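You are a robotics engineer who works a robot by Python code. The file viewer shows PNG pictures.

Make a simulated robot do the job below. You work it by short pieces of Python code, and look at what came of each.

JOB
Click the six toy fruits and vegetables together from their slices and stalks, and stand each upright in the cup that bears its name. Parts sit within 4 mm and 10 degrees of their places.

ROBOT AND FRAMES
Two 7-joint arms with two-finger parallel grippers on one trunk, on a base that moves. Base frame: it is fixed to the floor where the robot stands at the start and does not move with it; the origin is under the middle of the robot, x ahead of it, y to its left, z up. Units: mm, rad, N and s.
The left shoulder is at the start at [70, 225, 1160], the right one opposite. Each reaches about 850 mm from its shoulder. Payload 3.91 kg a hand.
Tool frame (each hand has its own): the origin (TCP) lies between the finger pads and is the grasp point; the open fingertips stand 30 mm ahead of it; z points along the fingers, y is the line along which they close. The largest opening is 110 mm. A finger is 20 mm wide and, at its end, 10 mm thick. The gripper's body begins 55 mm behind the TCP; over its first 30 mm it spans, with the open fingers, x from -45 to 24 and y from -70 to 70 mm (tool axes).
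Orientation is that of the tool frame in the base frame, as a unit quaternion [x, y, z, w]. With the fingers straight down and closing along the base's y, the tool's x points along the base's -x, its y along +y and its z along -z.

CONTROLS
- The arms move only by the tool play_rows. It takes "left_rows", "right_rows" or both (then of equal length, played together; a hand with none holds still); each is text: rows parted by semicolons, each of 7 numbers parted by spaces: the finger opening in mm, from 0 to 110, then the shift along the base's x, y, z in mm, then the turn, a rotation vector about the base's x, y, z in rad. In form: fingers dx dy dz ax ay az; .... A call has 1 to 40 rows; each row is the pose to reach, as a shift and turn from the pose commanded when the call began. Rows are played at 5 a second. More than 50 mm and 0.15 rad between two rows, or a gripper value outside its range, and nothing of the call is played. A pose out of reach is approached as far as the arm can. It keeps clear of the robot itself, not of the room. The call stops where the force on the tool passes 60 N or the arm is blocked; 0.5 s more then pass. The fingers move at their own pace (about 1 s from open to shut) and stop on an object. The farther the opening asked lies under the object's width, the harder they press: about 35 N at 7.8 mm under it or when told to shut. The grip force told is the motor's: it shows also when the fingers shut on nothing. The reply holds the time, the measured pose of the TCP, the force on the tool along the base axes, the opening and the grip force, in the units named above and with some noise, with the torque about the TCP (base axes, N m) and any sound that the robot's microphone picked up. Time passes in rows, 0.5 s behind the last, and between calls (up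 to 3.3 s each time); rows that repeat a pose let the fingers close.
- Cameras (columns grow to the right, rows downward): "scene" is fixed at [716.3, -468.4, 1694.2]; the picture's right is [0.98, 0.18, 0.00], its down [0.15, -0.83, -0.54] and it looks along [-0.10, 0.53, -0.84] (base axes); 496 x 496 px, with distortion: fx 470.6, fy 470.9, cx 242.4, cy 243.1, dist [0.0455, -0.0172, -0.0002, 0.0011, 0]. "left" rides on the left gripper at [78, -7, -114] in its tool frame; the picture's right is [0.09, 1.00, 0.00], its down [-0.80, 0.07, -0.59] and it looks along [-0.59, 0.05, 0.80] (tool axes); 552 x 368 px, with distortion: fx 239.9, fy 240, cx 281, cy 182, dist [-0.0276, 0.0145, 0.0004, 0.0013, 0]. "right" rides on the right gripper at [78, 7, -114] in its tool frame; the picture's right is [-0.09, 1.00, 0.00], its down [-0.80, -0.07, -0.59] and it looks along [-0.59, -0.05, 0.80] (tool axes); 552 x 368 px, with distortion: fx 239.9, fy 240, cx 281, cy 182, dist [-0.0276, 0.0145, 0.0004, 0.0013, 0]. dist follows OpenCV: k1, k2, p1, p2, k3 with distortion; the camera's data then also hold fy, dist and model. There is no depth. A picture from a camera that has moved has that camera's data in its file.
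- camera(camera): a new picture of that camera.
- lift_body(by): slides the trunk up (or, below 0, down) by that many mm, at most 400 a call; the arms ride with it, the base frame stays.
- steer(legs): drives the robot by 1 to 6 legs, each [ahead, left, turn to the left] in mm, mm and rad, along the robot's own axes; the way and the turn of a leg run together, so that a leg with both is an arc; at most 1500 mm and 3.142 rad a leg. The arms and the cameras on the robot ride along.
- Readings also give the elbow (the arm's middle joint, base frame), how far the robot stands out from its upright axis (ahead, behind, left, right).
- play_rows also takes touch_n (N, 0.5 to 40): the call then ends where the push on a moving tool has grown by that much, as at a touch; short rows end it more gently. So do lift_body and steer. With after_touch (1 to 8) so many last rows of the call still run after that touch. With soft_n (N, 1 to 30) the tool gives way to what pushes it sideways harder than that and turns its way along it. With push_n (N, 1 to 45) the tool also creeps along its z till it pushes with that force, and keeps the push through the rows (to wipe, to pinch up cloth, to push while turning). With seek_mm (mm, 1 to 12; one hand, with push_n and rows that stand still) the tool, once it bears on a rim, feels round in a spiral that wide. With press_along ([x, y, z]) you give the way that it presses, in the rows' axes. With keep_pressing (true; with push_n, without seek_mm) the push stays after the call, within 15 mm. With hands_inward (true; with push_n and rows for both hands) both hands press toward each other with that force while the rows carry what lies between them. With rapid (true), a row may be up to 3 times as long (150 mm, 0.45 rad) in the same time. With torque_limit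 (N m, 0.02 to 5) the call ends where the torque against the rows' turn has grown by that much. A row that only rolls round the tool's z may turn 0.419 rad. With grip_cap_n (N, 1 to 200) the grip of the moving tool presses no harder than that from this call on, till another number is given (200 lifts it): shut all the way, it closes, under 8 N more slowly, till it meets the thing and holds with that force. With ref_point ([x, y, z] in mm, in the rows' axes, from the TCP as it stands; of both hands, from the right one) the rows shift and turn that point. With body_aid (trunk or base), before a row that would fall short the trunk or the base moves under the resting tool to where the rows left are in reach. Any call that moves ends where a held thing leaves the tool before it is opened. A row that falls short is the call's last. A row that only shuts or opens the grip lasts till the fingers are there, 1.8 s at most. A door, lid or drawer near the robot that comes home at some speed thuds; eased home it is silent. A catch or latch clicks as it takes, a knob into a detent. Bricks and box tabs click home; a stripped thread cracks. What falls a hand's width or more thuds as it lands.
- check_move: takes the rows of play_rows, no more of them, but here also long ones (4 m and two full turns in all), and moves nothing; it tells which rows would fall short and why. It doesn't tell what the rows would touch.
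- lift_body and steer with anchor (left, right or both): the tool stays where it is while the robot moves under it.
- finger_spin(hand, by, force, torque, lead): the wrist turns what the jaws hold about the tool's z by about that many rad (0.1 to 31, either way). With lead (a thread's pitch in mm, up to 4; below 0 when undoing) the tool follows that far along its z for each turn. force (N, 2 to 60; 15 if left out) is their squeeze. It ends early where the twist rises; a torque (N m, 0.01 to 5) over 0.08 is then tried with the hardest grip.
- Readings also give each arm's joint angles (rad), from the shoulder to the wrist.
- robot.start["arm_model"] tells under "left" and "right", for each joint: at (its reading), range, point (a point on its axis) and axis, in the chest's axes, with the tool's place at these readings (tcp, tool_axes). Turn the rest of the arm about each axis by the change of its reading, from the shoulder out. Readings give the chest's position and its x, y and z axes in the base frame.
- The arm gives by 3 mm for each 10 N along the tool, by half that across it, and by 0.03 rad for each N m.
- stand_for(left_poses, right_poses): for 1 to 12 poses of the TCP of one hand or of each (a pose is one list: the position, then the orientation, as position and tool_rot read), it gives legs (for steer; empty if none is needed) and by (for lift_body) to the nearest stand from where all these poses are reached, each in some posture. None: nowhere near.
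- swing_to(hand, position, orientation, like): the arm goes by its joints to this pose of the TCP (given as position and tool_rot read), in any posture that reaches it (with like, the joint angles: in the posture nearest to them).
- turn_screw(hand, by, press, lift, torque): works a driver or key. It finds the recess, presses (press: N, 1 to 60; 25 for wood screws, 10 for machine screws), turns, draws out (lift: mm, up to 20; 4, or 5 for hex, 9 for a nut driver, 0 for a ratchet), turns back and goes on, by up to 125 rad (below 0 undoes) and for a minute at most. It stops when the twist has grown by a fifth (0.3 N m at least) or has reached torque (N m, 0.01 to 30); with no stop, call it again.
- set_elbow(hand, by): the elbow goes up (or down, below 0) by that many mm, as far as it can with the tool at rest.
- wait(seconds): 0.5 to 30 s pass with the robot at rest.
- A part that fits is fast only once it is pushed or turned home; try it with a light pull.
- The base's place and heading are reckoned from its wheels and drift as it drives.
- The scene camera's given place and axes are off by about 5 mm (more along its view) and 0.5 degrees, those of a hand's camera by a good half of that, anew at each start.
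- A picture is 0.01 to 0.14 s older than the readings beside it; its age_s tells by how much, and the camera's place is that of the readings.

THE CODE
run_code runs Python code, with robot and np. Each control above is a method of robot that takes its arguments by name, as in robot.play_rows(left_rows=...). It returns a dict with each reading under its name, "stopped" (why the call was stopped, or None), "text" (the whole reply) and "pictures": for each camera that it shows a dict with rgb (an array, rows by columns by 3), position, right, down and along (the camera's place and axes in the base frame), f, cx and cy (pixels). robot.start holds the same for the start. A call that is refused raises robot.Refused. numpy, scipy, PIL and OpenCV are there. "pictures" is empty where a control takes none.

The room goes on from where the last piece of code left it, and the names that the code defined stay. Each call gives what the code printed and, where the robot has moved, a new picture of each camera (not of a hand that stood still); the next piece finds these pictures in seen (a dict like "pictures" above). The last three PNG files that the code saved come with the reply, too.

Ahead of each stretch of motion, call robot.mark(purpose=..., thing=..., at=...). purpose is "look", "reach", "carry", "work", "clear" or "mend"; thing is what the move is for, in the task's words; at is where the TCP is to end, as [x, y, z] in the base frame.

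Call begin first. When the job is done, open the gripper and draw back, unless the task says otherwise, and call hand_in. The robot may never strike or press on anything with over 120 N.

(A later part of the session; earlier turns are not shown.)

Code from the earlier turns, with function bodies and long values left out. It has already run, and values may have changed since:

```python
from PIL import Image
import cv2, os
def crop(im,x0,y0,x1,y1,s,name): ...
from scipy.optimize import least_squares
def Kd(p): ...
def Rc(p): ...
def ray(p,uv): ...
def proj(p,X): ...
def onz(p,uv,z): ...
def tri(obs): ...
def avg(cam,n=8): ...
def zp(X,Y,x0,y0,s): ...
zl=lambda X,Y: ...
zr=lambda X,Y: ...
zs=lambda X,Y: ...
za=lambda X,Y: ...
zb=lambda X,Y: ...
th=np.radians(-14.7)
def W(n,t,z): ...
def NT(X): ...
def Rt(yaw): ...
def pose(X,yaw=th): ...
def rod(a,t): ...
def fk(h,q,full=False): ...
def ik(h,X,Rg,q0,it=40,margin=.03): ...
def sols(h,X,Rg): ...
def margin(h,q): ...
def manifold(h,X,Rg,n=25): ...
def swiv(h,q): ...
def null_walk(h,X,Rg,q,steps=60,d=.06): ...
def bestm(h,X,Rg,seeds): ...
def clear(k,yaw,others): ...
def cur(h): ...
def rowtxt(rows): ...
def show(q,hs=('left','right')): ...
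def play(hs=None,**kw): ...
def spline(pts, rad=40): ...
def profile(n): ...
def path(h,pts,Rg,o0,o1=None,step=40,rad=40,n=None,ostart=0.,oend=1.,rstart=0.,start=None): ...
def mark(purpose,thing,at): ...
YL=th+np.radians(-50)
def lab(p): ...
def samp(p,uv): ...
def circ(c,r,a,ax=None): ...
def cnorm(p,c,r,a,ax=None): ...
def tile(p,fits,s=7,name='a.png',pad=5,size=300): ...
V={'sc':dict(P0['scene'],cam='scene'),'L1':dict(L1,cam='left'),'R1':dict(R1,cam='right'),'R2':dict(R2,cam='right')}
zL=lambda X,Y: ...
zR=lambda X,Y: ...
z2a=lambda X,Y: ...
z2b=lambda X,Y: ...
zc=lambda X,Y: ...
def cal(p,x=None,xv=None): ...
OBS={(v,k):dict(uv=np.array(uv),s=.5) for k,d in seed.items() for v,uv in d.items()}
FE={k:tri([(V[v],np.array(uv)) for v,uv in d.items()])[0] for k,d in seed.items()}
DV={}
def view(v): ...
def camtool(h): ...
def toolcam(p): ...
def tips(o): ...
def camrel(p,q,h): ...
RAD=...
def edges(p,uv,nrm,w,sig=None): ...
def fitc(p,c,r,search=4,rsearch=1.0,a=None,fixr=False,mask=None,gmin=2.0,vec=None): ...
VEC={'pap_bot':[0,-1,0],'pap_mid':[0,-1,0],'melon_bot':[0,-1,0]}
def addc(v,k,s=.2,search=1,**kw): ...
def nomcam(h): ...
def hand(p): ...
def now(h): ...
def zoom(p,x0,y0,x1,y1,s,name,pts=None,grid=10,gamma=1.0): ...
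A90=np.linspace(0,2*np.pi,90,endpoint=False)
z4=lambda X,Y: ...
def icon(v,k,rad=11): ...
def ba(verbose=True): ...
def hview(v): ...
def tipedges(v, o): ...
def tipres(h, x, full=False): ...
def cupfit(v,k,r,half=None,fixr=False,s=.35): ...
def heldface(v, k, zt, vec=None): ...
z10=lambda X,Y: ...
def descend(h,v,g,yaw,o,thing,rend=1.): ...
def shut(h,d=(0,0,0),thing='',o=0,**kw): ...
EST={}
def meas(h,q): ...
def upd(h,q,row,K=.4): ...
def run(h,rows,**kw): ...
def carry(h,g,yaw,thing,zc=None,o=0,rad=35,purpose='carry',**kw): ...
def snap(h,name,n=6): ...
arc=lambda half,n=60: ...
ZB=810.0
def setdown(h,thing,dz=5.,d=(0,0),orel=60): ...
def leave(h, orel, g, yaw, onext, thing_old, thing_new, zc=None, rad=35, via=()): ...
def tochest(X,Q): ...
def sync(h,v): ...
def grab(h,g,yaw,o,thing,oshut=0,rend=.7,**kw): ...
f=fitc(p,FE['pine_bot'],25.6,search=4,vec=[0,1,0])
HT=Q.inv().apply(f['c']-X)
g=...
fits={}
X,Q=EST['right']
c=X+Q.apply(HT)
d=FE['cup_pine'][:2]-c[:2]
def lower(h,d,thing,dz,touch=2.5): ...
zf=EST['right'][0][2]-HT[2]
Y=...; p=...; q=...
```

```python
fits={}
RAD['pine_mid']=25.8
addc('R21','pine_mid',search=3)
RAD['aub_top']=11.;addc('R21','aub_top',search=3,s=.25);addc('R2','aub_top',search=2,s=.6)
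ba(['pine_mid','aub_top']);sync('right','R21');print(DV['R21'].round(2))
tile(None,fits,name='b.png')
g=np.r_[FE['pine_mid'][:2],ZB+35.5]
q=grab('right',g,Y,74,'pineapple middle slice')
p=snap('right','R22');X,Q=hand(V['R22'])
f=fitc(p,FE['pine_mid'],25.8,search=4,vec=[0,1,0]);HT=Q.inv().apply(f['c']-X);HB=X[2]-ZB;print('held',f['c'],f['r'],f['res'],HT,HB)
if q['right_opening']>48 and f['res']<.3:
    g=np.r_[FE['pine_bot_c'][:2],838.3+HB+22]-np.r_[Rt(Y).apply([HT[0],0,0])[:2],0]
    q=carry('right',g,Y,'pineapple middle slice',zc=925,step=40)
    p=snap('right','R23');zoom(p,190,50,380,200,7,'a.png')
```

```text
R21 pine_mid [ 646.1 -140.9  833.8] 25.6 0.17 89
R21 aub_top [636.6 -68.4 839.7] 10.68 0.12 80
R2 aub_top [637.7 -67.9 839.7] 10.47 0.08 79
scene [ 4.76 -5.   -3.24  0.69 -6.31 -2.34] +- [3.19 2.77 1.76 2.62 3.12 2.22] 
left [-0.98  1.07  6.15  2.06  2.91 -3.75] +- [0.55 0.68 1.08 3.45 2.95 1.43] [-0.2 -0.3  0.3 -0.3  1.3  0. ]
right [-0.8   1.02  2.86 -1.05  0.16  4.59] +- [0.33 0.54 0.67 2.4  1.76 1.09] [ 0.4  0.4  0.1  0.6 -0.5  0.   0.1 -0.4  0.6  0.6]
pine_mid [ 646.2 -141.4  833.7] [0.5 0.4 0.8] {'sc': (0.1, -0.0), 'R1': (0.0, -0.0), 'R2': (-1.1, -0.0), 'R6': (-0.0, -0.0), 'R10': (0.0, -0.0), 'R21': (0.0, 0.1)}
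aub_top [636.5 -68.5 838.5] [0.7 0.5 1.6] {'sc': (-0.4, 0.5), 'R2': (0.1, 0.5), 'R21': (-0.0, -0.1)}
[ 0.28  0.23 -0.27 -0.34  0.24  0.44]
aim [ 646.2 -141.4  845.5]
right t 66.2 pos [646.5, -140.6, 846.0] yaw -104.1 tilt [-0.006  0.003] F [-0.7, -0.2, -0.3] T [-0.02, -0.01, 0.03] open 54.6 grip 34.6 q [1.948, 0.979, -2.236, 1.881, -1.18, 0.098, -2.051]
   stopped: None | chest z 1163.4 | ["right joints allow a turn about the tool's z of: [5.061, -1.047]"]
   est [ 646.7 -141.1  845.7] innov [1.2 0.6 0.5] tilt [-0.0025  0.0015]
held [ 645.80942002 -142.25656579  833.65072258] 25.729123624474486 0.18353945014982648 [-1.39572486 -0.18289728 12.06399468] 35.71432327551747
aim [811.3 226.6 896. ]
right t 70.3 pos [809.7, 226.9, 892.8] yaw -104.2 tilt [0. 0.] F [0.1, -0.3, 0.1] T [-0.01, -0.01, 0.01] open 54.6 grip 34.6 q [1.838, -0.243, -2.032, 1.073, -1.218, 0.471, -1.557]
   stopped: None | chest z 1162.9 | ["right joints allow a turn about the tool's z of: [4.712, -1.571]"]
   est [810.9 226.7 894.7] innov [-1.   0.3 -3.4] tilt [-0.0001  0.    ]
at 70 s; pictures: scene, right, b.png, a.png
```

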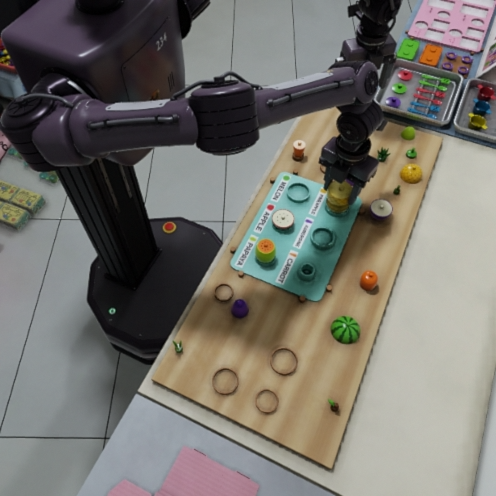

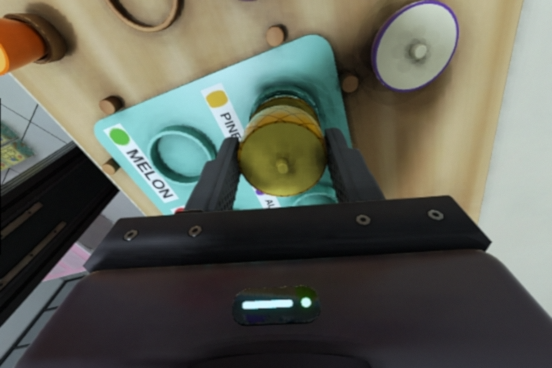

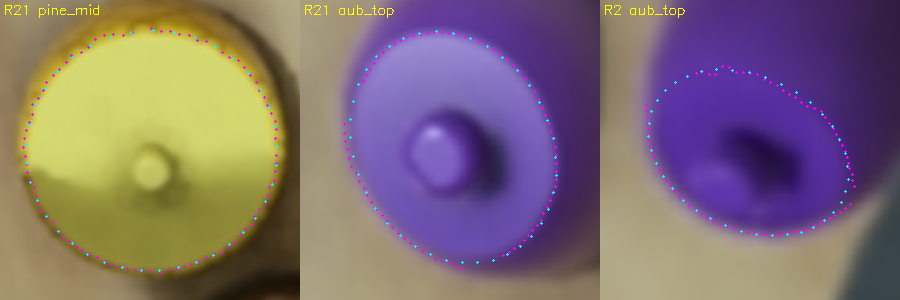

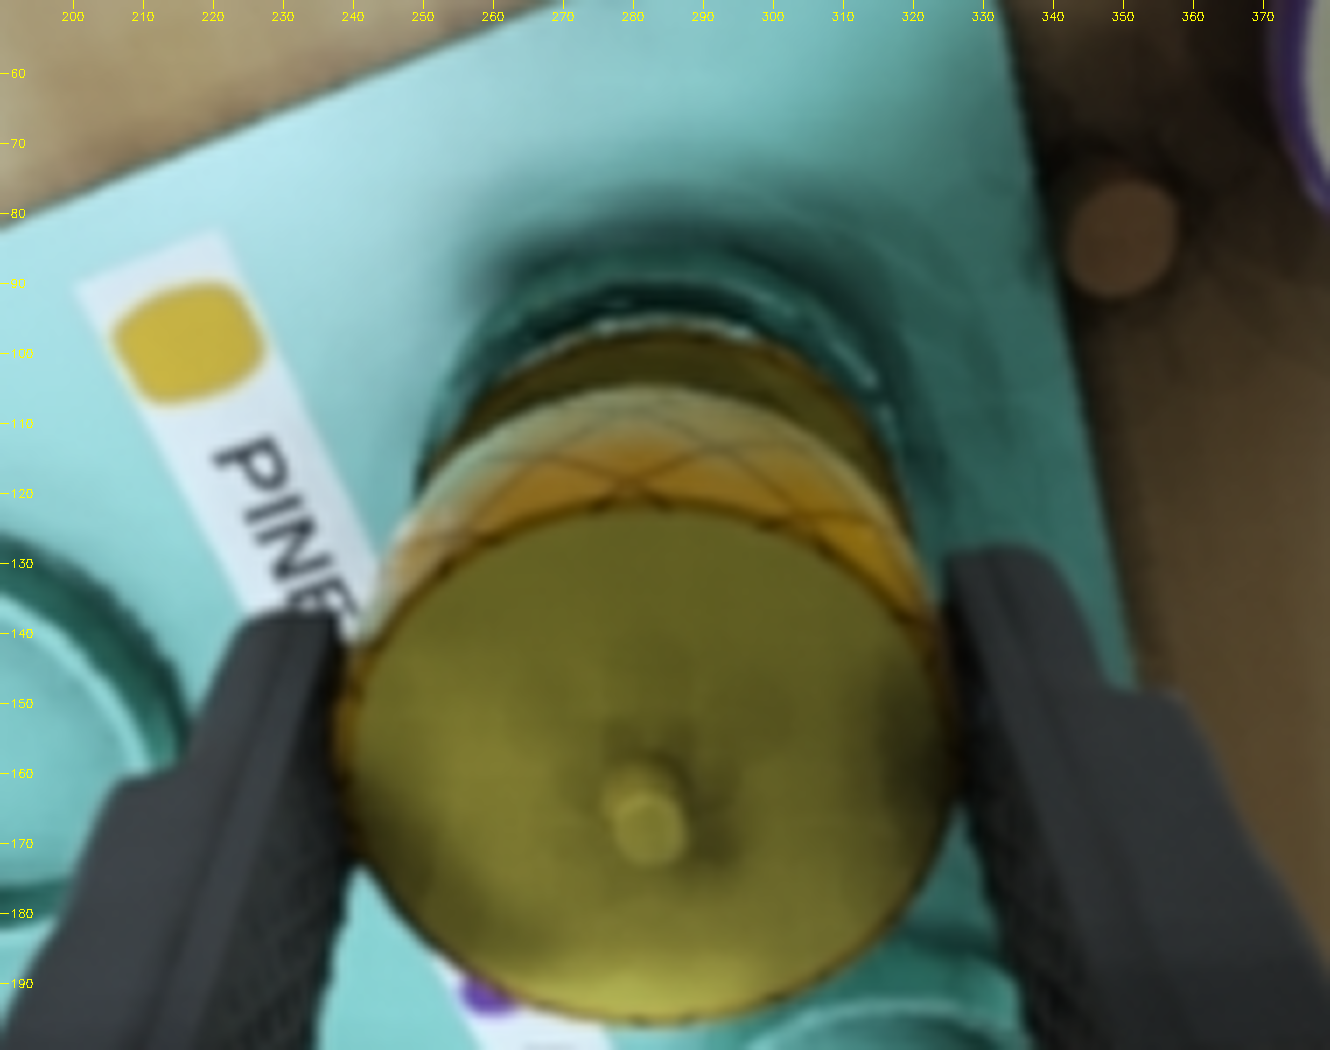

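```python
def visible(p,X,m=12):
    uv=proj(p,X);ok=(X-p['position'])@p['along']>30 and m<uv[0]<552-m and m<uv[1]<190
    if ok and uv[1]>118 and 165<uv[0]<400: ok=False
    return ok
def landmarks(v,skip=()):
    p=view(v)
    for k in ['i_melon','i_apple','i_pap','i_pine','i_aub','i_car']:
        if k not in skip and visible(p,FE[k],16):
            icon(v,k,13)
            if np.linalg.norm(OBS[v,k]['uv']-proj(p,FE[k]))>5: del OBS[v,k];print('  dropped',k)
    for i in range(1,9):
        k=f'd{i}'
        if k not in skip and visible(p,FE[k]):
            try:
                f=addc(v,k,s=.35,search=3)
                if f['res']>.15 or abs(f['r']-5.8)>.35 or f['n']<70: del OBS[v,k];print('  dropped',k)
            except Exception as e: OBS.pop((v,k),None)
def locate(v,z=None):
    # adjust only this view against the map
    ks=[k for vv,k in OBS if vv==v];F=np.array([FE[k] for k in ks]);U=np.array([OBS[v,k]['uv'] for k in ks]);s=np.array([OBS[v,k]['s'] for k in ks])
    if not ks: DV[v]=np.zeros(6);return
    f=lambda x:np.r_[x/np.array([1,1,1,2,2,2.]),((proj(cal(V[v],None,x),F).reshape(-1,2)-U)/s[:,None]).ravel()]
    r_=least_squares(f,np.zeros(6),loss='soft_l1',f_scale=1.5);DV[v]=r_.x;print('locate',v,ks,r_.x.round(2),'res',r_.fun[6:].round(1),hview(v)[0].round(2))
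def arcs(v,half,n=60):
    X,Q=hview(v) if v in DV else hand(V[v]);return np.arctan2(*Q.apply([1,0,0])[[1,0]])+np.linspace(-half,half,n)
fits={}
landmarks('R23');addc('R23','aub_bot',search=3);locate('R23');sync('right','R23')
p=view('R23');X,Q=EST['right']
fh=fitc(p,X+Q.apply(HT),25.7,search=2,vec=[0,1,0]);print('top',Q.inv().apply(fh['c']-X).round(2),round(fh['r'],2))
# calibrate the outer edge on the picture in which this slice was held
p20=view('R20');X20,Q20=hand(V['R20']);f0=fitc(p20,X20+Q20.apply([1.87,0,22.2]),25.6,search=2,vec=[0,1,0])
f1=fitc(p20,f0['c'],27,search=0,a=arcs('R20',.9),vec=[-1,0,0]);e=onz(p20,f1['e'],f0['c'][2]);r1=np.median(np.linalg.norm((e-f0['c'])[:,:2],axis=1));print('edge r',r1)
ft=fitc(p,np.r_[FE['pine_bot_c'][:2],838.2],25.6,search=2,rsearch=0,a=arcs('R23',.95),vec=[0,1,0],fixr=True,gmin=.5);print('target flesh',ft['c'].round(2),Q.inv().apply(ft['c']-X).round(2),ft['res'])
fb=fitc(p,X+Q.apply([HT[0],0,HB]),27,search=2,rsearch=.5,a=arcs('R23',1.),vec=[-1,0,0]);print('base',Q.inv().apply(fb['c']-X).round(2),fb['r'],fb['res'])
print('pred',FE['pine_bot_c'].round(2),FE['cup_pine'].round(2),Q.inv().apply(FE['pine_bot_c']-X).round(2))
tile(None,dict(h=(p,fh),t=(p,ft),b=(p,fb),c=(p20,f0)))
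```

```text
R23 i_melon [683.6 293.5 815.6] [0.1 1.2]
R23 i_pine [777.  269.  815.3] [0.3 0.7]
R23 d5 [657.3 279.8 820.4] 5.69 0.18 60
  dropped d5
R23 d6 [702.  314.5 820.1] 5.96 0.11 86
R23 d7 [840.1 278.3 820.4] 5.78 0.08 89
R23 d8 [868.9 222.  820.7] 5.99 0.12 90
R23 aub_bot [910.  224.2 837.8] 23.84 0.05 90
locate R23 ['i_melon', 'i_pine', 'd6', 'd7', 'd8', 'aub_bot'] [-0.81 -1.09  1.68  0.29 -0.84  2.45] res [-1.1  0.5  0.4  0.5  3.1 -3.7 -1.  -0.7 -0.1  0.   0.   0.4] [810.12 227.18 892.66]
top [-1.17 -0.14 12.06] 25.35
edge r 27.745268714319117
target flesh [810.49 224.28 838.2 ] [-2.37  1.68 54.46] 0.15436286498411073
base [-1.69 -0.13 35.71] 27.40790629031237 0.07000727606399078
pred [810.67 225.4  837.84] [810.5  225.75 824.63] [-1.3   1.3  54.82]
at 70 s; pictures: a.png
```

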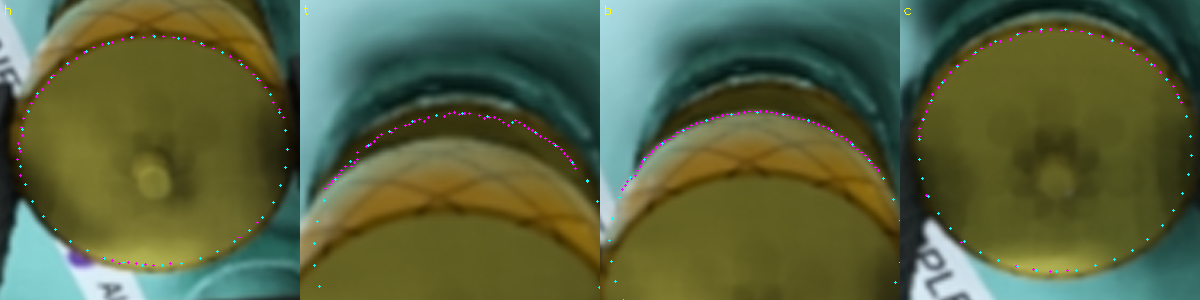

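```python
f1=fitc(p20,f0['c'],27,search=0,a=arcs('R20',.6),vec=[1,0,0]);e=onz(p20,f1['e'],f0['c'][2]);r1=np.median(np.linalg.norm((e-f0['c'])[:,:2],axis=1));print('edge r',r1)
ft2=fitc(p,np.r_[FE['pine_bot_c'][:2],838.2],r1,search=1,rsearch=0,a=arcs('R23',.7),vec=[1,0,0],fixr=True);t2=Q.inv().apply(ft2['c']-X);print('target rim',t2.round(2),ft2['res'])
tt=np.mean([t2[:2],[-1.3,1.3],[-1.9,1.68]],0);d=Q.apply([*(tt-[-1.3,-.1]),0])[:2];print(tt,d)
def insert(h,d,gap,thing,touch=6):
    zs_=list(np.arange(4,gap-8,4.5))+list(np.arange(gap-8,gap+6,2.))
    rows=[[0,*d,-z,0,0,0] for z in zs_];z0=EST[h][0][2]
    mark('work',thing,EST[h][0]+[*d,-gap])
    q=run(h,rows,touch_n=touch);print('gap left',round(gap-(z0-EST[h][0][2]),1),'SNAP' if 'snap' in q['text'] or 'click' in q['text'] else 'no sound');return q
assert np.linalg.norm(d)<3
q=insert('right',d,X[2]-HB-838.2,'pineapple middle slice')
p=snap('right','R24');zoom(p,190,50,380,200,7,'a.png')
```

```text
edge r 26.652752206535688
target rim [-1.69  1.61 54.46] 0.09142158327864192
[-1.62907663  1.52947947] [ 1.26743698 -1.07568454]
right t 72.8 pos [812.8, 226.3, 876.1] yaw -104.2 tilt [-0.003  0.001] F [1.0, 0.4, 0.1] T [0.01, 0.0, 0.0] open 54.6 grip 34.9 q [1.803, -0.255, -2.056, 1.049, -1.194, 0.459, -1.564]
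   stopped: stopped in row 9 (right hand): the force on the tool changed by as much as was asked; the commanded pose now lies on the row's line, as far along as the tool got | chest z 1162.9 | ["right joints allow a turn about the tool's z of: [4.712, -1.396]", 'heard: snap', "stopped in row 9 (right hand): the force on the tool changed by as much as was asked; the commanded pose now lies on the row's line, as far along as the tool got"]
   est [812.1 226.2 875.5] innov [1.7 0.3 5.6] tilt [-0.0003  0.0002]
gap left 1.6 SNAP
at 73 s; pictures: scene, right, a.png
```

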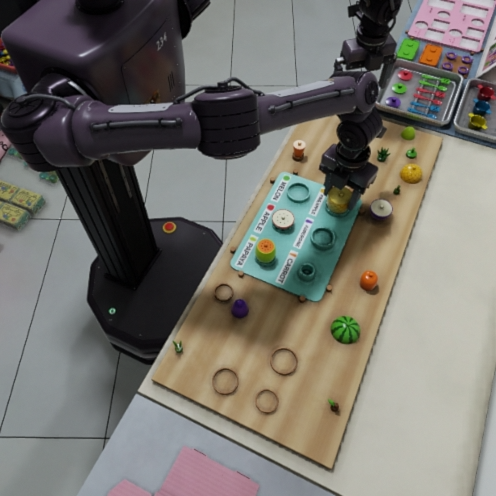

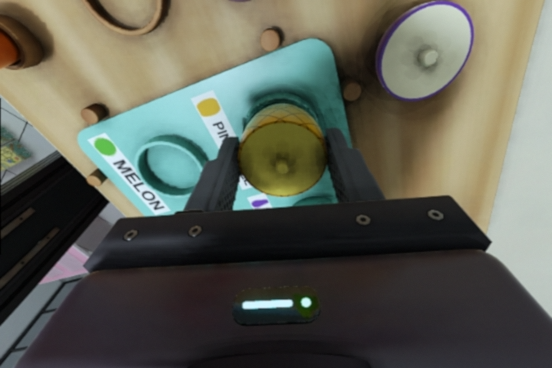

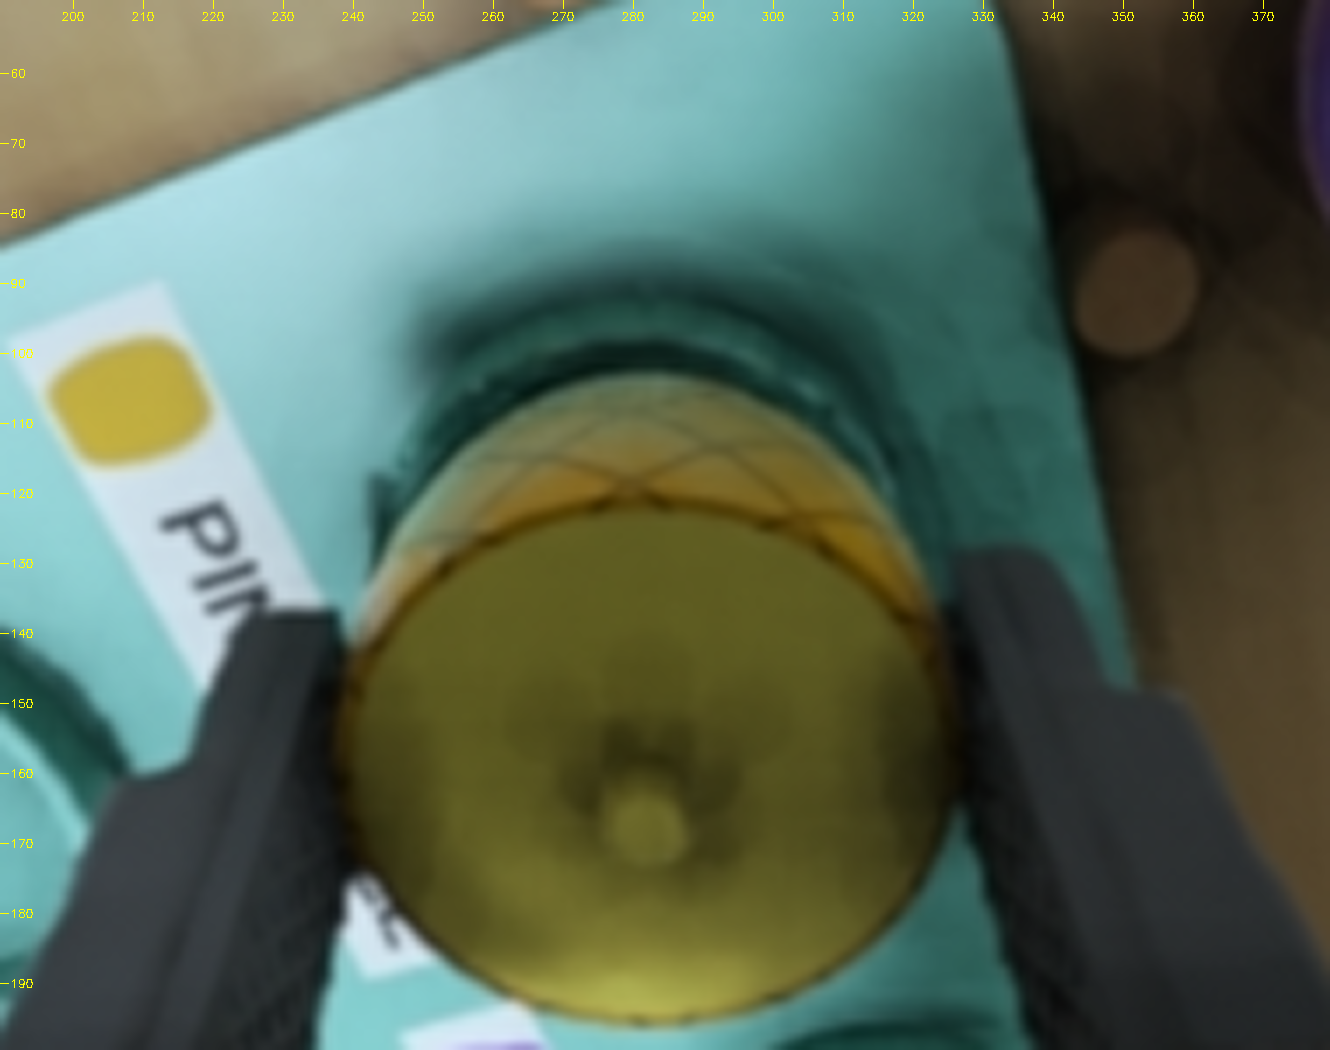

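```python
def pull(h,thing,vprev,vnew,dz=5.,box=(225,80,340,150),s=10):
    mark('work',thing,EST[h][0]+[0,0,dz])
    q=run(h,[[0,0,0,dz*.55,0,0,0],[0,0,0,dz,0,0,0]]);p=snap(h,vnew)
    a=zoom(V[vprev],*box,s,None,gamma=.75);b=zoom(p,*box,s,None,gamma=.75);Image.fromarray(np.vstack([a,b])).save('a.png');return q
q=pull('right','pineapple middle slice','R24','R25')
```

```text
right t 73.7 pos [811.8, 224.2, 879.3] yaw -104.2 tilt [-0.002 -0.001] F [-0.3, -0.9, -0.8] T [0.02, 0.02, -0.01] open 54.6 grip 34.8 q [1.812, -0.25, -2.053, 1.052, -1.201, 0.464, -1.566]
   stopped: None | chest z 1162.9 | ["right joints allow a turn about the tool's z of: [4.712, -1.571]"]
   est [812.4 225.6 880.1] innov [ 0.9 -1.6 -1. ] tilt [-0.0007 -0.0003]
at 74 s; pictures: scene, right, a.png
```

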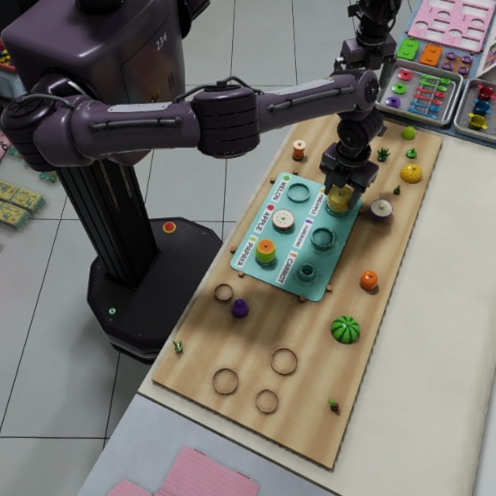

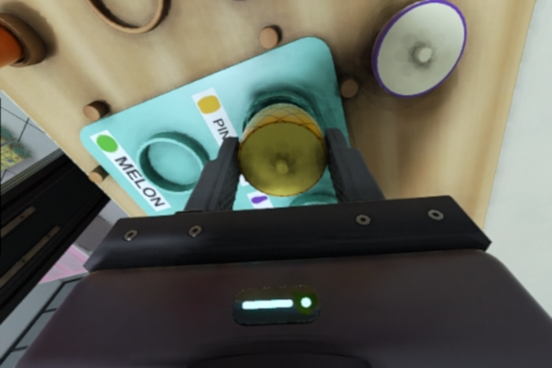

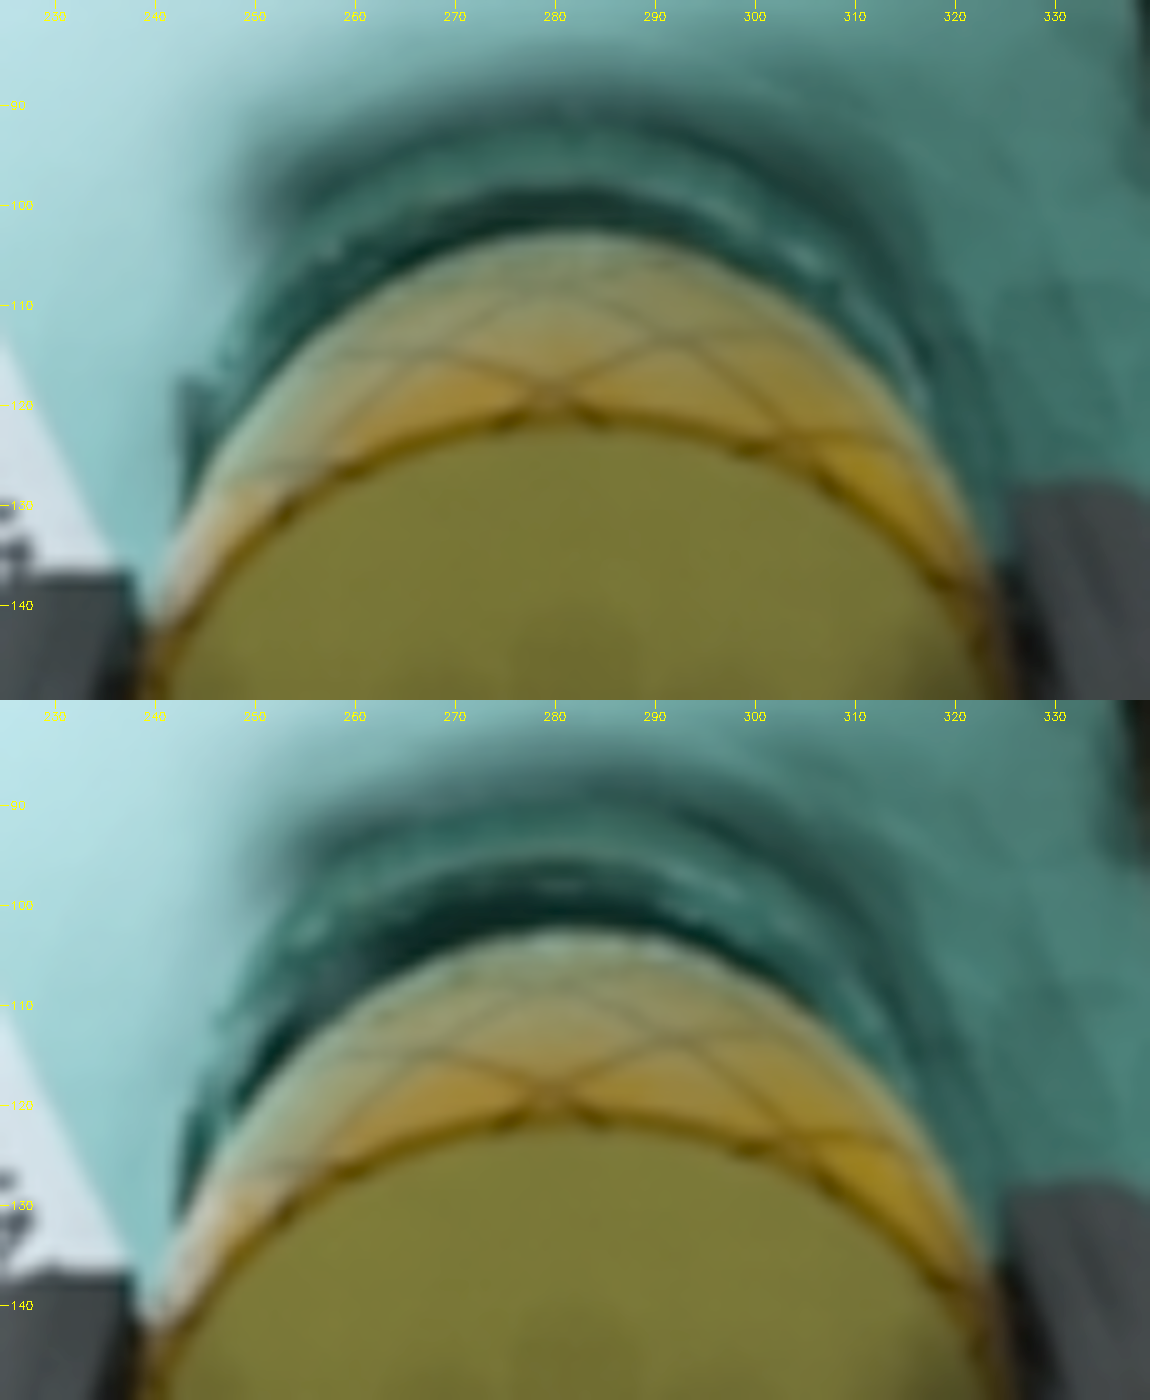

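```python
z6=lambda X,Y:zp(X,Y,130,0,5)
leaf,e=tri([(view('sc'),zb(410,864)),(view('R10'),z10(805,127)),(view('R6'),z6(937,881)),(view('R2'),z2a(1236,970))]);print('leaf tip',leaf.round(1),e)
stem,e=tri([(view('sc'),zb(458,897)),(view('R10'),z10(935,85)),(view('R6'),z6(1020,871)),(view('R2'),z2a(1345,948))]);print('stem top',stem.round(1),e)
d=leaf-stem;print(np.degrees(np.arctan2(d[1],d[0])))
ims=[]
for v in ['R2','R3','R6','R7','R10','R11','R21']:
    uv=proj(view(v),stem-[0,0,10]);im=cv2.warpAffine(V[v]['rgb'],np.array([[7,0,175-7*uv[0]],[0,7,175-7*uv[1]]]),(350,350),flags=cv2.INTER_CUBIC);ims.append((255*(im/255)**.6).astype(np.uint8))
ims.append(ims[0]*0);Image.fromarray(np.vstack([np.hstack(ims[:4]),np.hstack(ims[4:])])).save('a.png')
```

```text
leaf tip [ 827.3 -219.8  832.6] [array([-0.1,  0.1]), array([ 0.1, -0.2]), array([-0.3,  0.1]), array([ 0.4, -0.1])]
stem top [ 842.1 -226.8  832.7] [array([-0. ,  0.1]), array([-0.9, -0.4]), array([ 0.4, -0.2]), array([0.1, 0.4])]
154.7636301457166
at 74 s; pictures: a.png
```

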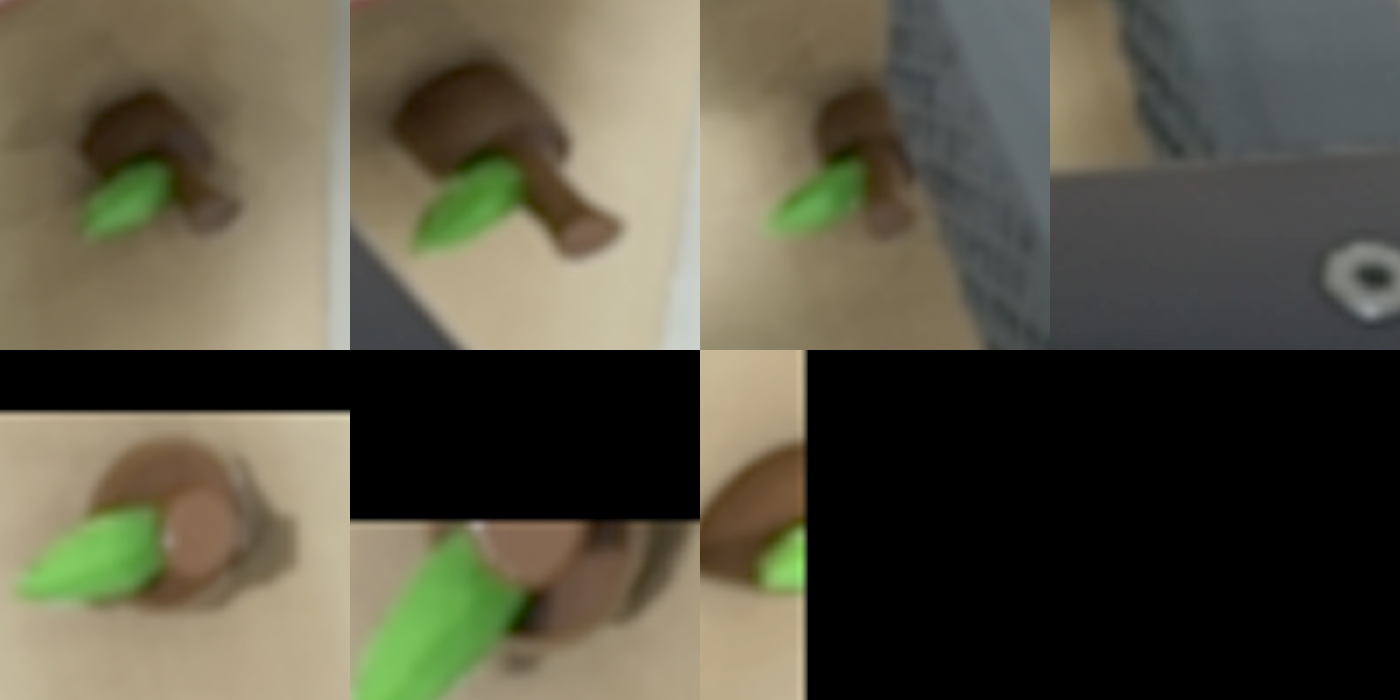

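```python
dd=EST['right'][1].apply([0,-.7,0])[:2]
q=setdown('right','pineapple middle slice',5.,dd)
FE['pine_mid_c']=np.r_[(EST['right'][0]+EST['right'][1].apply([-1.3,0,0]))[:2],838.4+23.7]
FE['apple_stalk']=np.r_[stem[:2],ZB]
YRs=th+np.radians(-180)
q=leave('right',72,np.r_[stem[:2],895],YRs,32,'pineapple middle slice','apple stalk',zc=928)
p=snap('right','R26');zoom(p,200,50,370,180,7,'a.png')
```

```text
right t 74.5 pos [811.3, 224.3, 874.3] yaw -104.2 tilt [-0.002 -0.001] F [0.0, -0.1, 0.7] T [0.01, -0.03, -0.01] open 54.6 grip 35.7 q [1.803, -0.25, -2.053, 1.058, -1.194, 0.454, -1.559]
   stopped: None | chest z 1162.9 | ["right joints allow a turn about the tool's z of: [4.712, -1.571]"]
   est [811.7 225.5 874.9] innov [-0.3 -0.9 -0.6] tilt [-0.0007 -0.0004]
right t 75.2 pos [809.5, 225.5, 875.5] yaw -104.2 tilt [-0.003 -0.002] F [0.5, -0.1, -0.2] T [-0.02, 0.0, 0.0] open 72.6 grip 0.0 q [1.805, -0.25, -2.054, 1.058, -1.196, 0.456, -1.56]
   stopped: None | chest z 1162.9 | ["right joints allow a turn about the tool's z of: [4.712, -1.571]"]
   est [811.2 225.5 875.1] innov [-1.2 -0.2  0.4] tilt [-0.0013 -0.0007]
aim [ 842.1 -226.8  895. ]
right t 79.4 pos [841.8, -228.9, 896.2] yaw 180.2 tilt [-0.    -0.002] F [-0.3, 0.6, 0.3] T [0.02, 0.0, -0.03] open 32.3 grip 0.0 q [1.724, 0.309, -2.288, 0.555, -1.311, 0.641, -1.3]
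   stopped: None | chest z 1162.9 | ["right joints allow a turn about the tool's z of: [4.538, -1.92]"]
   est [ 842.3 -228.   895.4] innov [ 0.4 -2.9  1.1] tilt [ 0.0006 -0.0006]
at 79 s; pictures: scene, right, a.png
```

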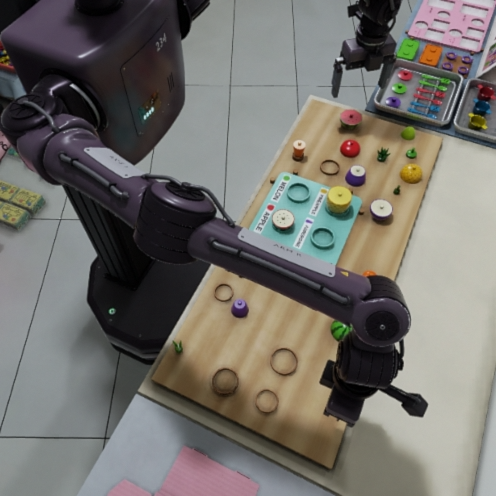

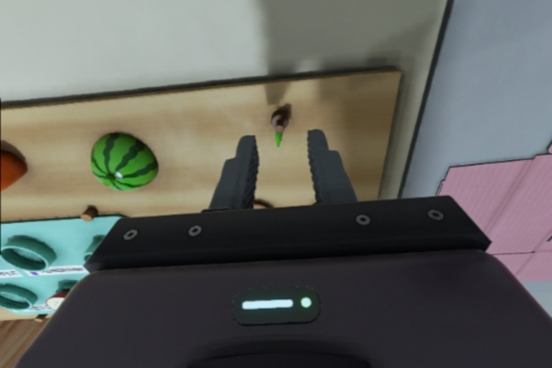

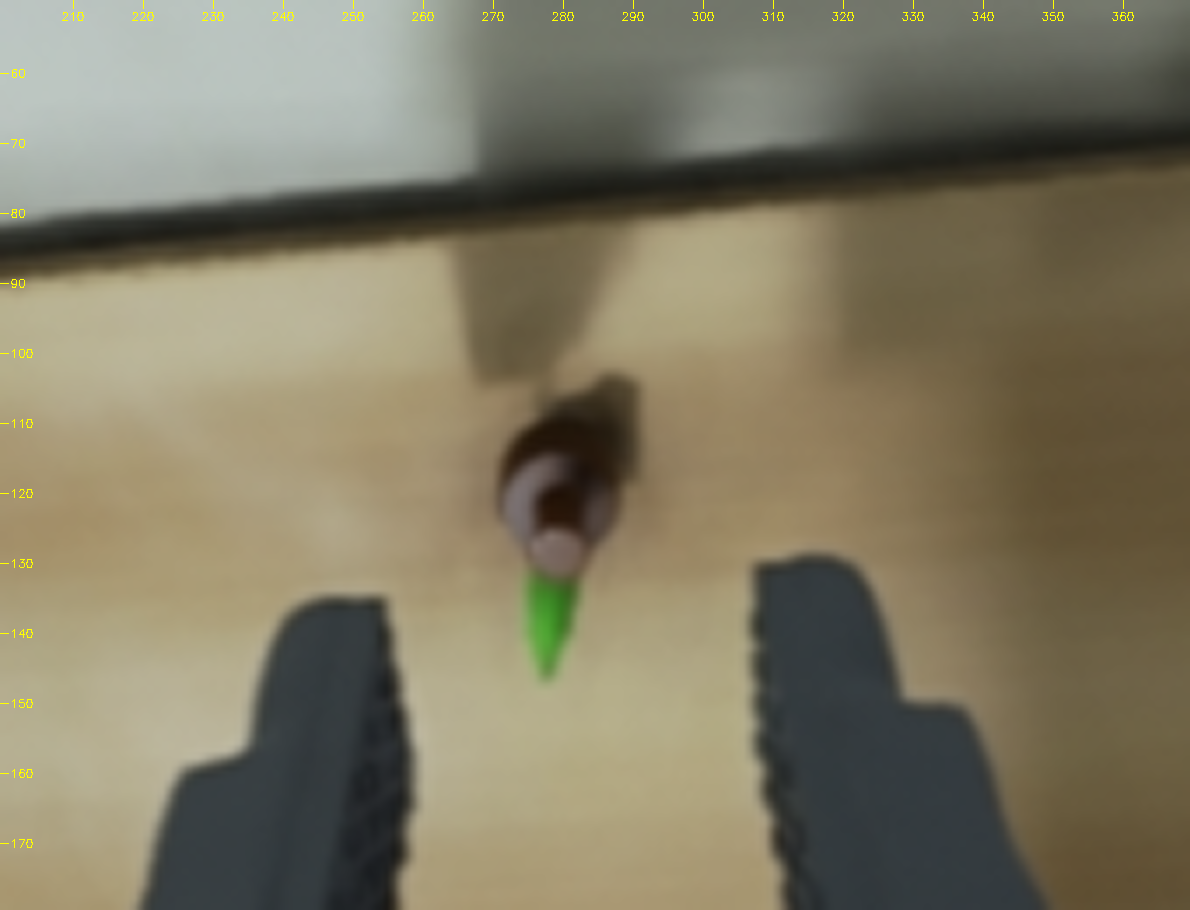

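```python
sync('left','L2');RAD['melon_bot']=27.4
g=FE['melon_bot']+[0,0,21]
q=grab('left',g,YL,78,'melon bottom slice')
p=snap('left','L3');X,Q=hand(V['L3'])
f=fitc(p,FE['melon_bot'],27.4,search=4,vec=[0,-1,0]);HT=Q.inv().apply(f['c']-X);print('held',f['c'],f['r'],f['res'],HT)
if q['left_opening']>52 and f['res']<.3:
    g=np.r_[FE['cup_melon'][:2],843+HT[2]+28]-np.r_[Rt(YL).apply([HT[0],0,0])[:2],0]
    q=carry('left',g,YL,'melon bottom slice',zc=918,step=40)
    p=snap('left','L4');zoom(p,130,0,450,210,4.6,'a.png',grid=20,pts=proj(p,np.vstack([circ(FE['cup_melon'],24.5,A90),np.array(list(FE.values()))])))
```

```text
aim [822.7 507.4 859.7]
left t 82.0 pos [821.2, 506.2, 861.7] yaw -50.1 tilt [-0.003 -0.001] F [0.0, -0.2, 0.5] T [0.02, 0.01, -0.02] open 56.9 grip 34.3 q [2.091, 1.148, -2.347, 1.796, -1.236, 0.133, 1.293]
   stopped: None | chest z 1162.7 | ["left joints allow a turn about the tool's z of: [4.189, -1.745]"]
   est [822.4 506.9 860.1] innov [-0.7 -1.2  1.1] tilt [-0.0009 -0.0001]
held [821.51880466 508.32885554 838.70518861] 27.6534020176798 0.193976010980604 [ 1.66483378 -0.14142398 21.44171457]
aim [718.7 248.8 892.4]
left t 85.4 pos [718.9, 249.0, 893.6] yaw -50.0 tilt [0.001 0.002] F [-0.2, 0.3, -0.5] T [0.0, 0.03, 0.03] open 56.8 grip 34.5 q [1.948, 0.534, -2.011, 2.009, -1.22, 0.187, 2.142]
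   stopped: None | chest z 1160.0 | ["left joints allow a turn about the tool's z of: [5.236, -0.873]"]
   est [719.  248.8 892.7] innov [ 0.7 -0.1  0.6] tilt [0.0004 0.0008]
at 85 s; pictures: scene, left, a.png
```

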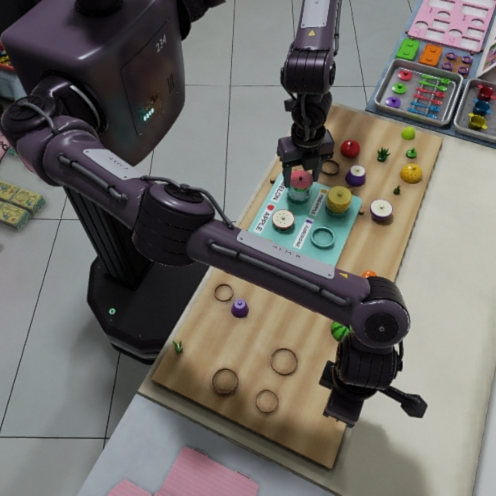

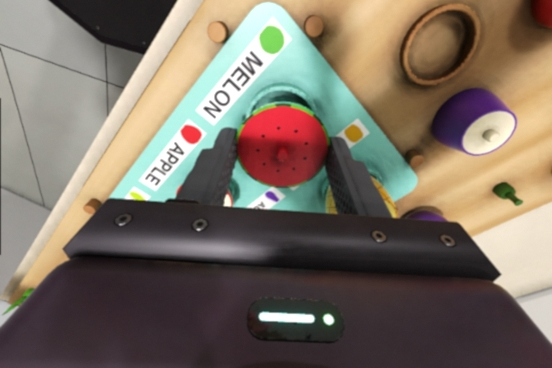

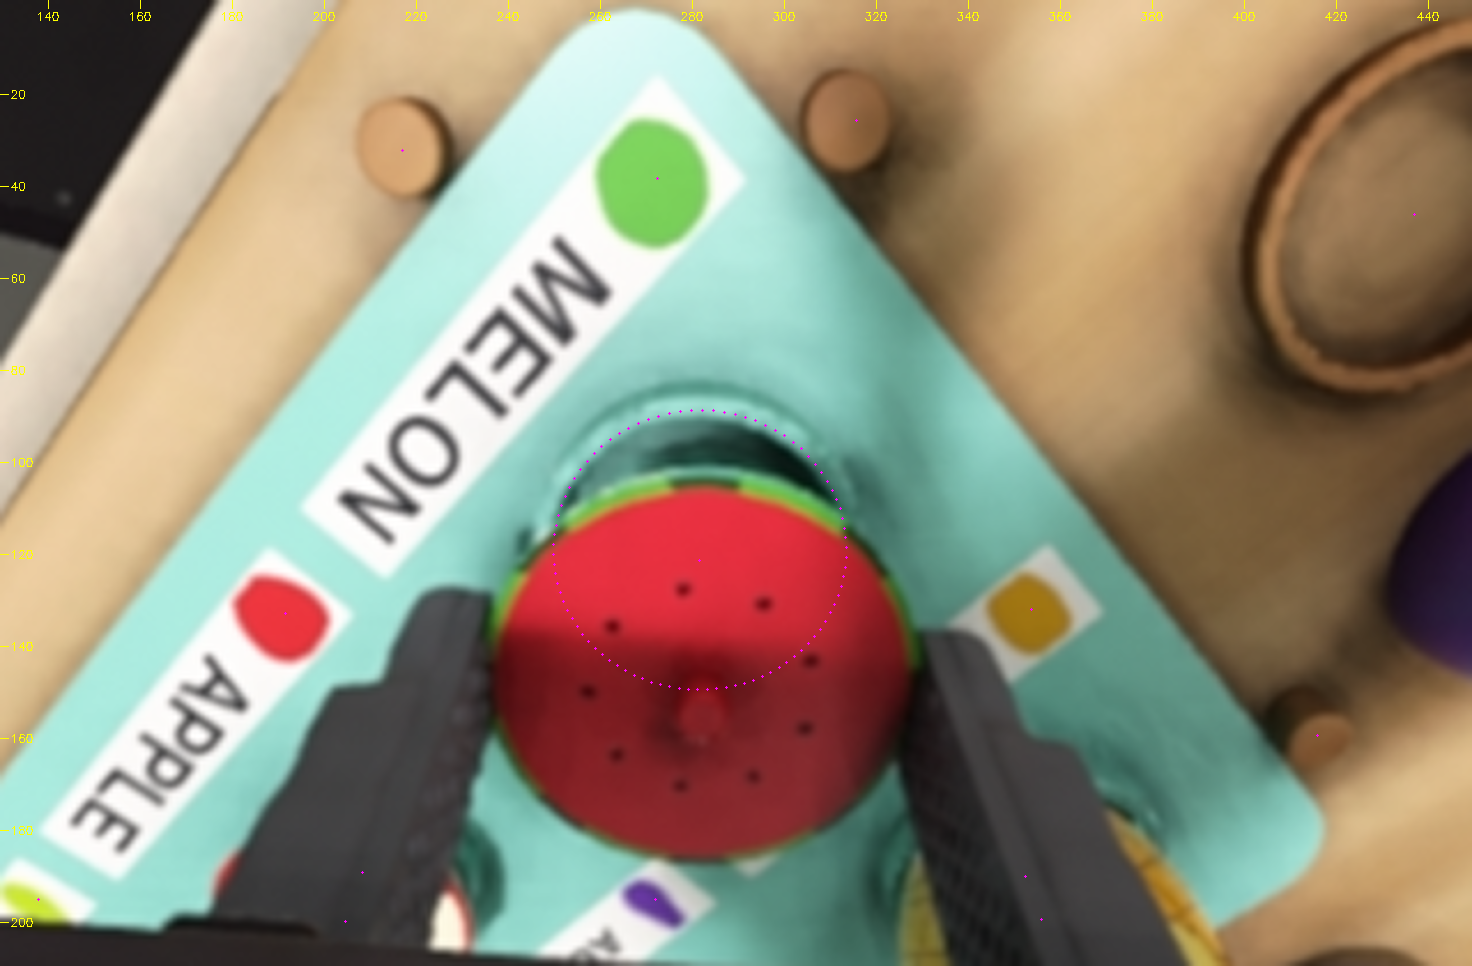

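```python
fits={}
landmarks('L4');icon('L4','i_pine',13);icon('L4','i_apple',13);addc('L4','aub_mid',search=3);cupfit('L4','cup_melon',24.2,.9,fixr=True,s=.8)
for k in ['d6','d7','d8','d5']:
    for v in ['sc','R1','L1']:
        if (v,k) in OBS: OBS[v,k]['s']=.9
ba(['cup_melon','aub_mid','d6','d5']);sync('left','L4');X,Q=EST['left'];print(DV['L4'].round(2))
p=view('L4');f=fitc(p,X+Q.apply(HT),27.4,search=2,vec=[0,-1,0]);HT=Q.inv().apply(f['c']-X);print(HT,f['r'])
c=f['c'];d=FE['cup_melon'][:2]-c[:2];print(d,c)
assert np.linalg.norm(d)<3
q=lower('left',d,'melon bottom slice',c[2]-843)
zf=EST['left'][0][2]-HT[2];print('face z',zf)
p=snap('left','L5');zoom(p,190,60,380,200,7,'a.png')
if abs(zf-843)<2.2:
    FE['melon_bot_c']=EST['left'][0]+EST['left'][1].apply(HT)
    q=leave('left',76,FE['carrot_bot']+[0,0,68],YL,50,'melon bottom slice','carrot bottom slice',zc=930)
    p=snap('left','L6');zoom(p,150,0,450,210,5,'b.png')
```

```text
L4 i_melon [684.4 293.  815.6] [-0.9  1.7]
L4 d5 [651.1 279.1 820.4] 6.04 0.07 87
L4 d6 [704.  314.1 820.1] 5.73 0.09 87
L4 d7 [840.8 278.4 820.4] 5.96 0.06 75
L4 i_pine [777.6 268.5 815.3] [-0.5  1.2]
L4 i_apple [659.5 197.6 815. ] [-0.9  1.3]
L4 aub_mid [849.9 325.2 840.1] 17.15 0.06 90
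L4 cup_melon [717.89 249.47 825.87] 24.2 0.11
scene [ 5.05 -5.09 -3.27  0.68 -6.56 -2.13] +- [3.16 2.78 1.76 2.63 3.08 2.18] 
left [-0.83  1.05  6.48  2.55  2.11 -3.5 ] +- [0.48 0.66 0.84 3.35 2.56 1.36] [-0.1 -0.1  0.3 -0.1  1.   0.1]
right [-0.77  1.04  2.86 -1.35  0.06  4.38] +- [0.32 0.53 0.64 2.37 1.72 1.06] [ 0.4  0.3  0.1  0.5 -0.5 -0.1  0.  -0.4  0.6  0.5]
cup_melon [717.9 250.1 826.2] [0.5 0.5 0.9] {'sc': (-0.0, -0.9), 'R1': (0.1, -0.1), 'L1': (-0.5, -0.1), 'R17': (0.1, -0.2), 'L4': (-0.0, 0.1)}
aub_mid [849.7 325.2 840. ] [0.5 0.5 0.9] {'sc': (-0.0, -0.0), 'L1': (0.2, -0.1), 'R1': (-0.0, 0.0), 'L4': (-0.0, 0.1)}
d6 [704.1 314.4 822.1] [0.4 0.5 0.9] {'sc': (0.0, 0.1), 'R1': (0.5, -0.3), 'L1': (-1.0, -0.7), 'R23': (-0.0, -0.1), 'L4': (-0.0, 0.1)}
d5 [651.4 279.7 820. ] [0.5 0.6 2. ] {'sc': (-0.1, 0.0), 'R1': (0.2, -0.4), 'L4': (0.0, 0.0)}
[ 0.31 -0.37  0.24  0.77 -0.06  1.65]
[ 1.59104596 -0.08633065 21.44169868] 27.67201587492933
[-0.46684004 -0.45176135] [718.38884837 250.57393065 870.77013665]
aim [718.7 248.7 864.4]
left t 87.6 pos [718.6, 247.6, 866.9] yaw -50.0 tilt [0.001 0.002] F [0.8, -0.1, 0.8] T [0.03, 0.04, -0.01] open 56.8 grip 33.9 q [1.887, 0.517, -2.035, 1.984, -1.189, 0.127, 2.135]
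   stopped: stopped in row 8 (left hand): the force on the tool changed by as much as was asked; the commanded pose now lies on the row's line, as far along as the tool got | chest z 1159.9 | ["left joints allow a turn about the tool's z of: [5.236, -0.873]", "stopped in row 8 (left hand): the force on the tool changed by as much as was asked; the commanded pose now lies on the row's line, as far along as the tool got"]
   est [718.9 248.1 866.2] innov [ 0.6 -1.3  7.8] tilt [0.0012 0.0021]
face z 844.7981002338705
left t 88.3 pos [718.3, 247.7, 867.4] yaw -50.0 tilt [0.    0.004] F [-0.7, 0.3, 0.4] T [0.0, 0.0, -0.02] open 75.9 grip 0.0 q [1.888, 0.517, -2.033, 1.984, -1.189, 0.129, 2.135]
   stopped: None | chest z 1160.0 | ["left joints allow a turn about the tool's z of: [5.236, -0.873]"]
   est [718.9 247.9 866.4] innov [ 0.1 -0.7  0.5] tilt [0.0011 0.0029]
aim [703.2 369.5 925.2]
left t 90.0 pos [702.3, 368.0, 926.7] yaw -50.0 tilt [ 0.001 -0.003] F [-0.9, 0.6, 0.3] T [-0.01, -0.08, 0.0] open 49.6 grip 0.1 q [2.189, 0.96, -2.145, 2.286, -1.307, 0.218, 1.96]
   stopped: None | chest z 1159.9 | ["left joints allow a turn about the tool's z of: [4.887, -1.047]"]
   est [703.1 368.9 925.7] innov [-0.4 -1.3  1.1] tilt [ 0.0003 -0.0007]
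at 90 s; pictures: scene, left, a.png, b.png
```

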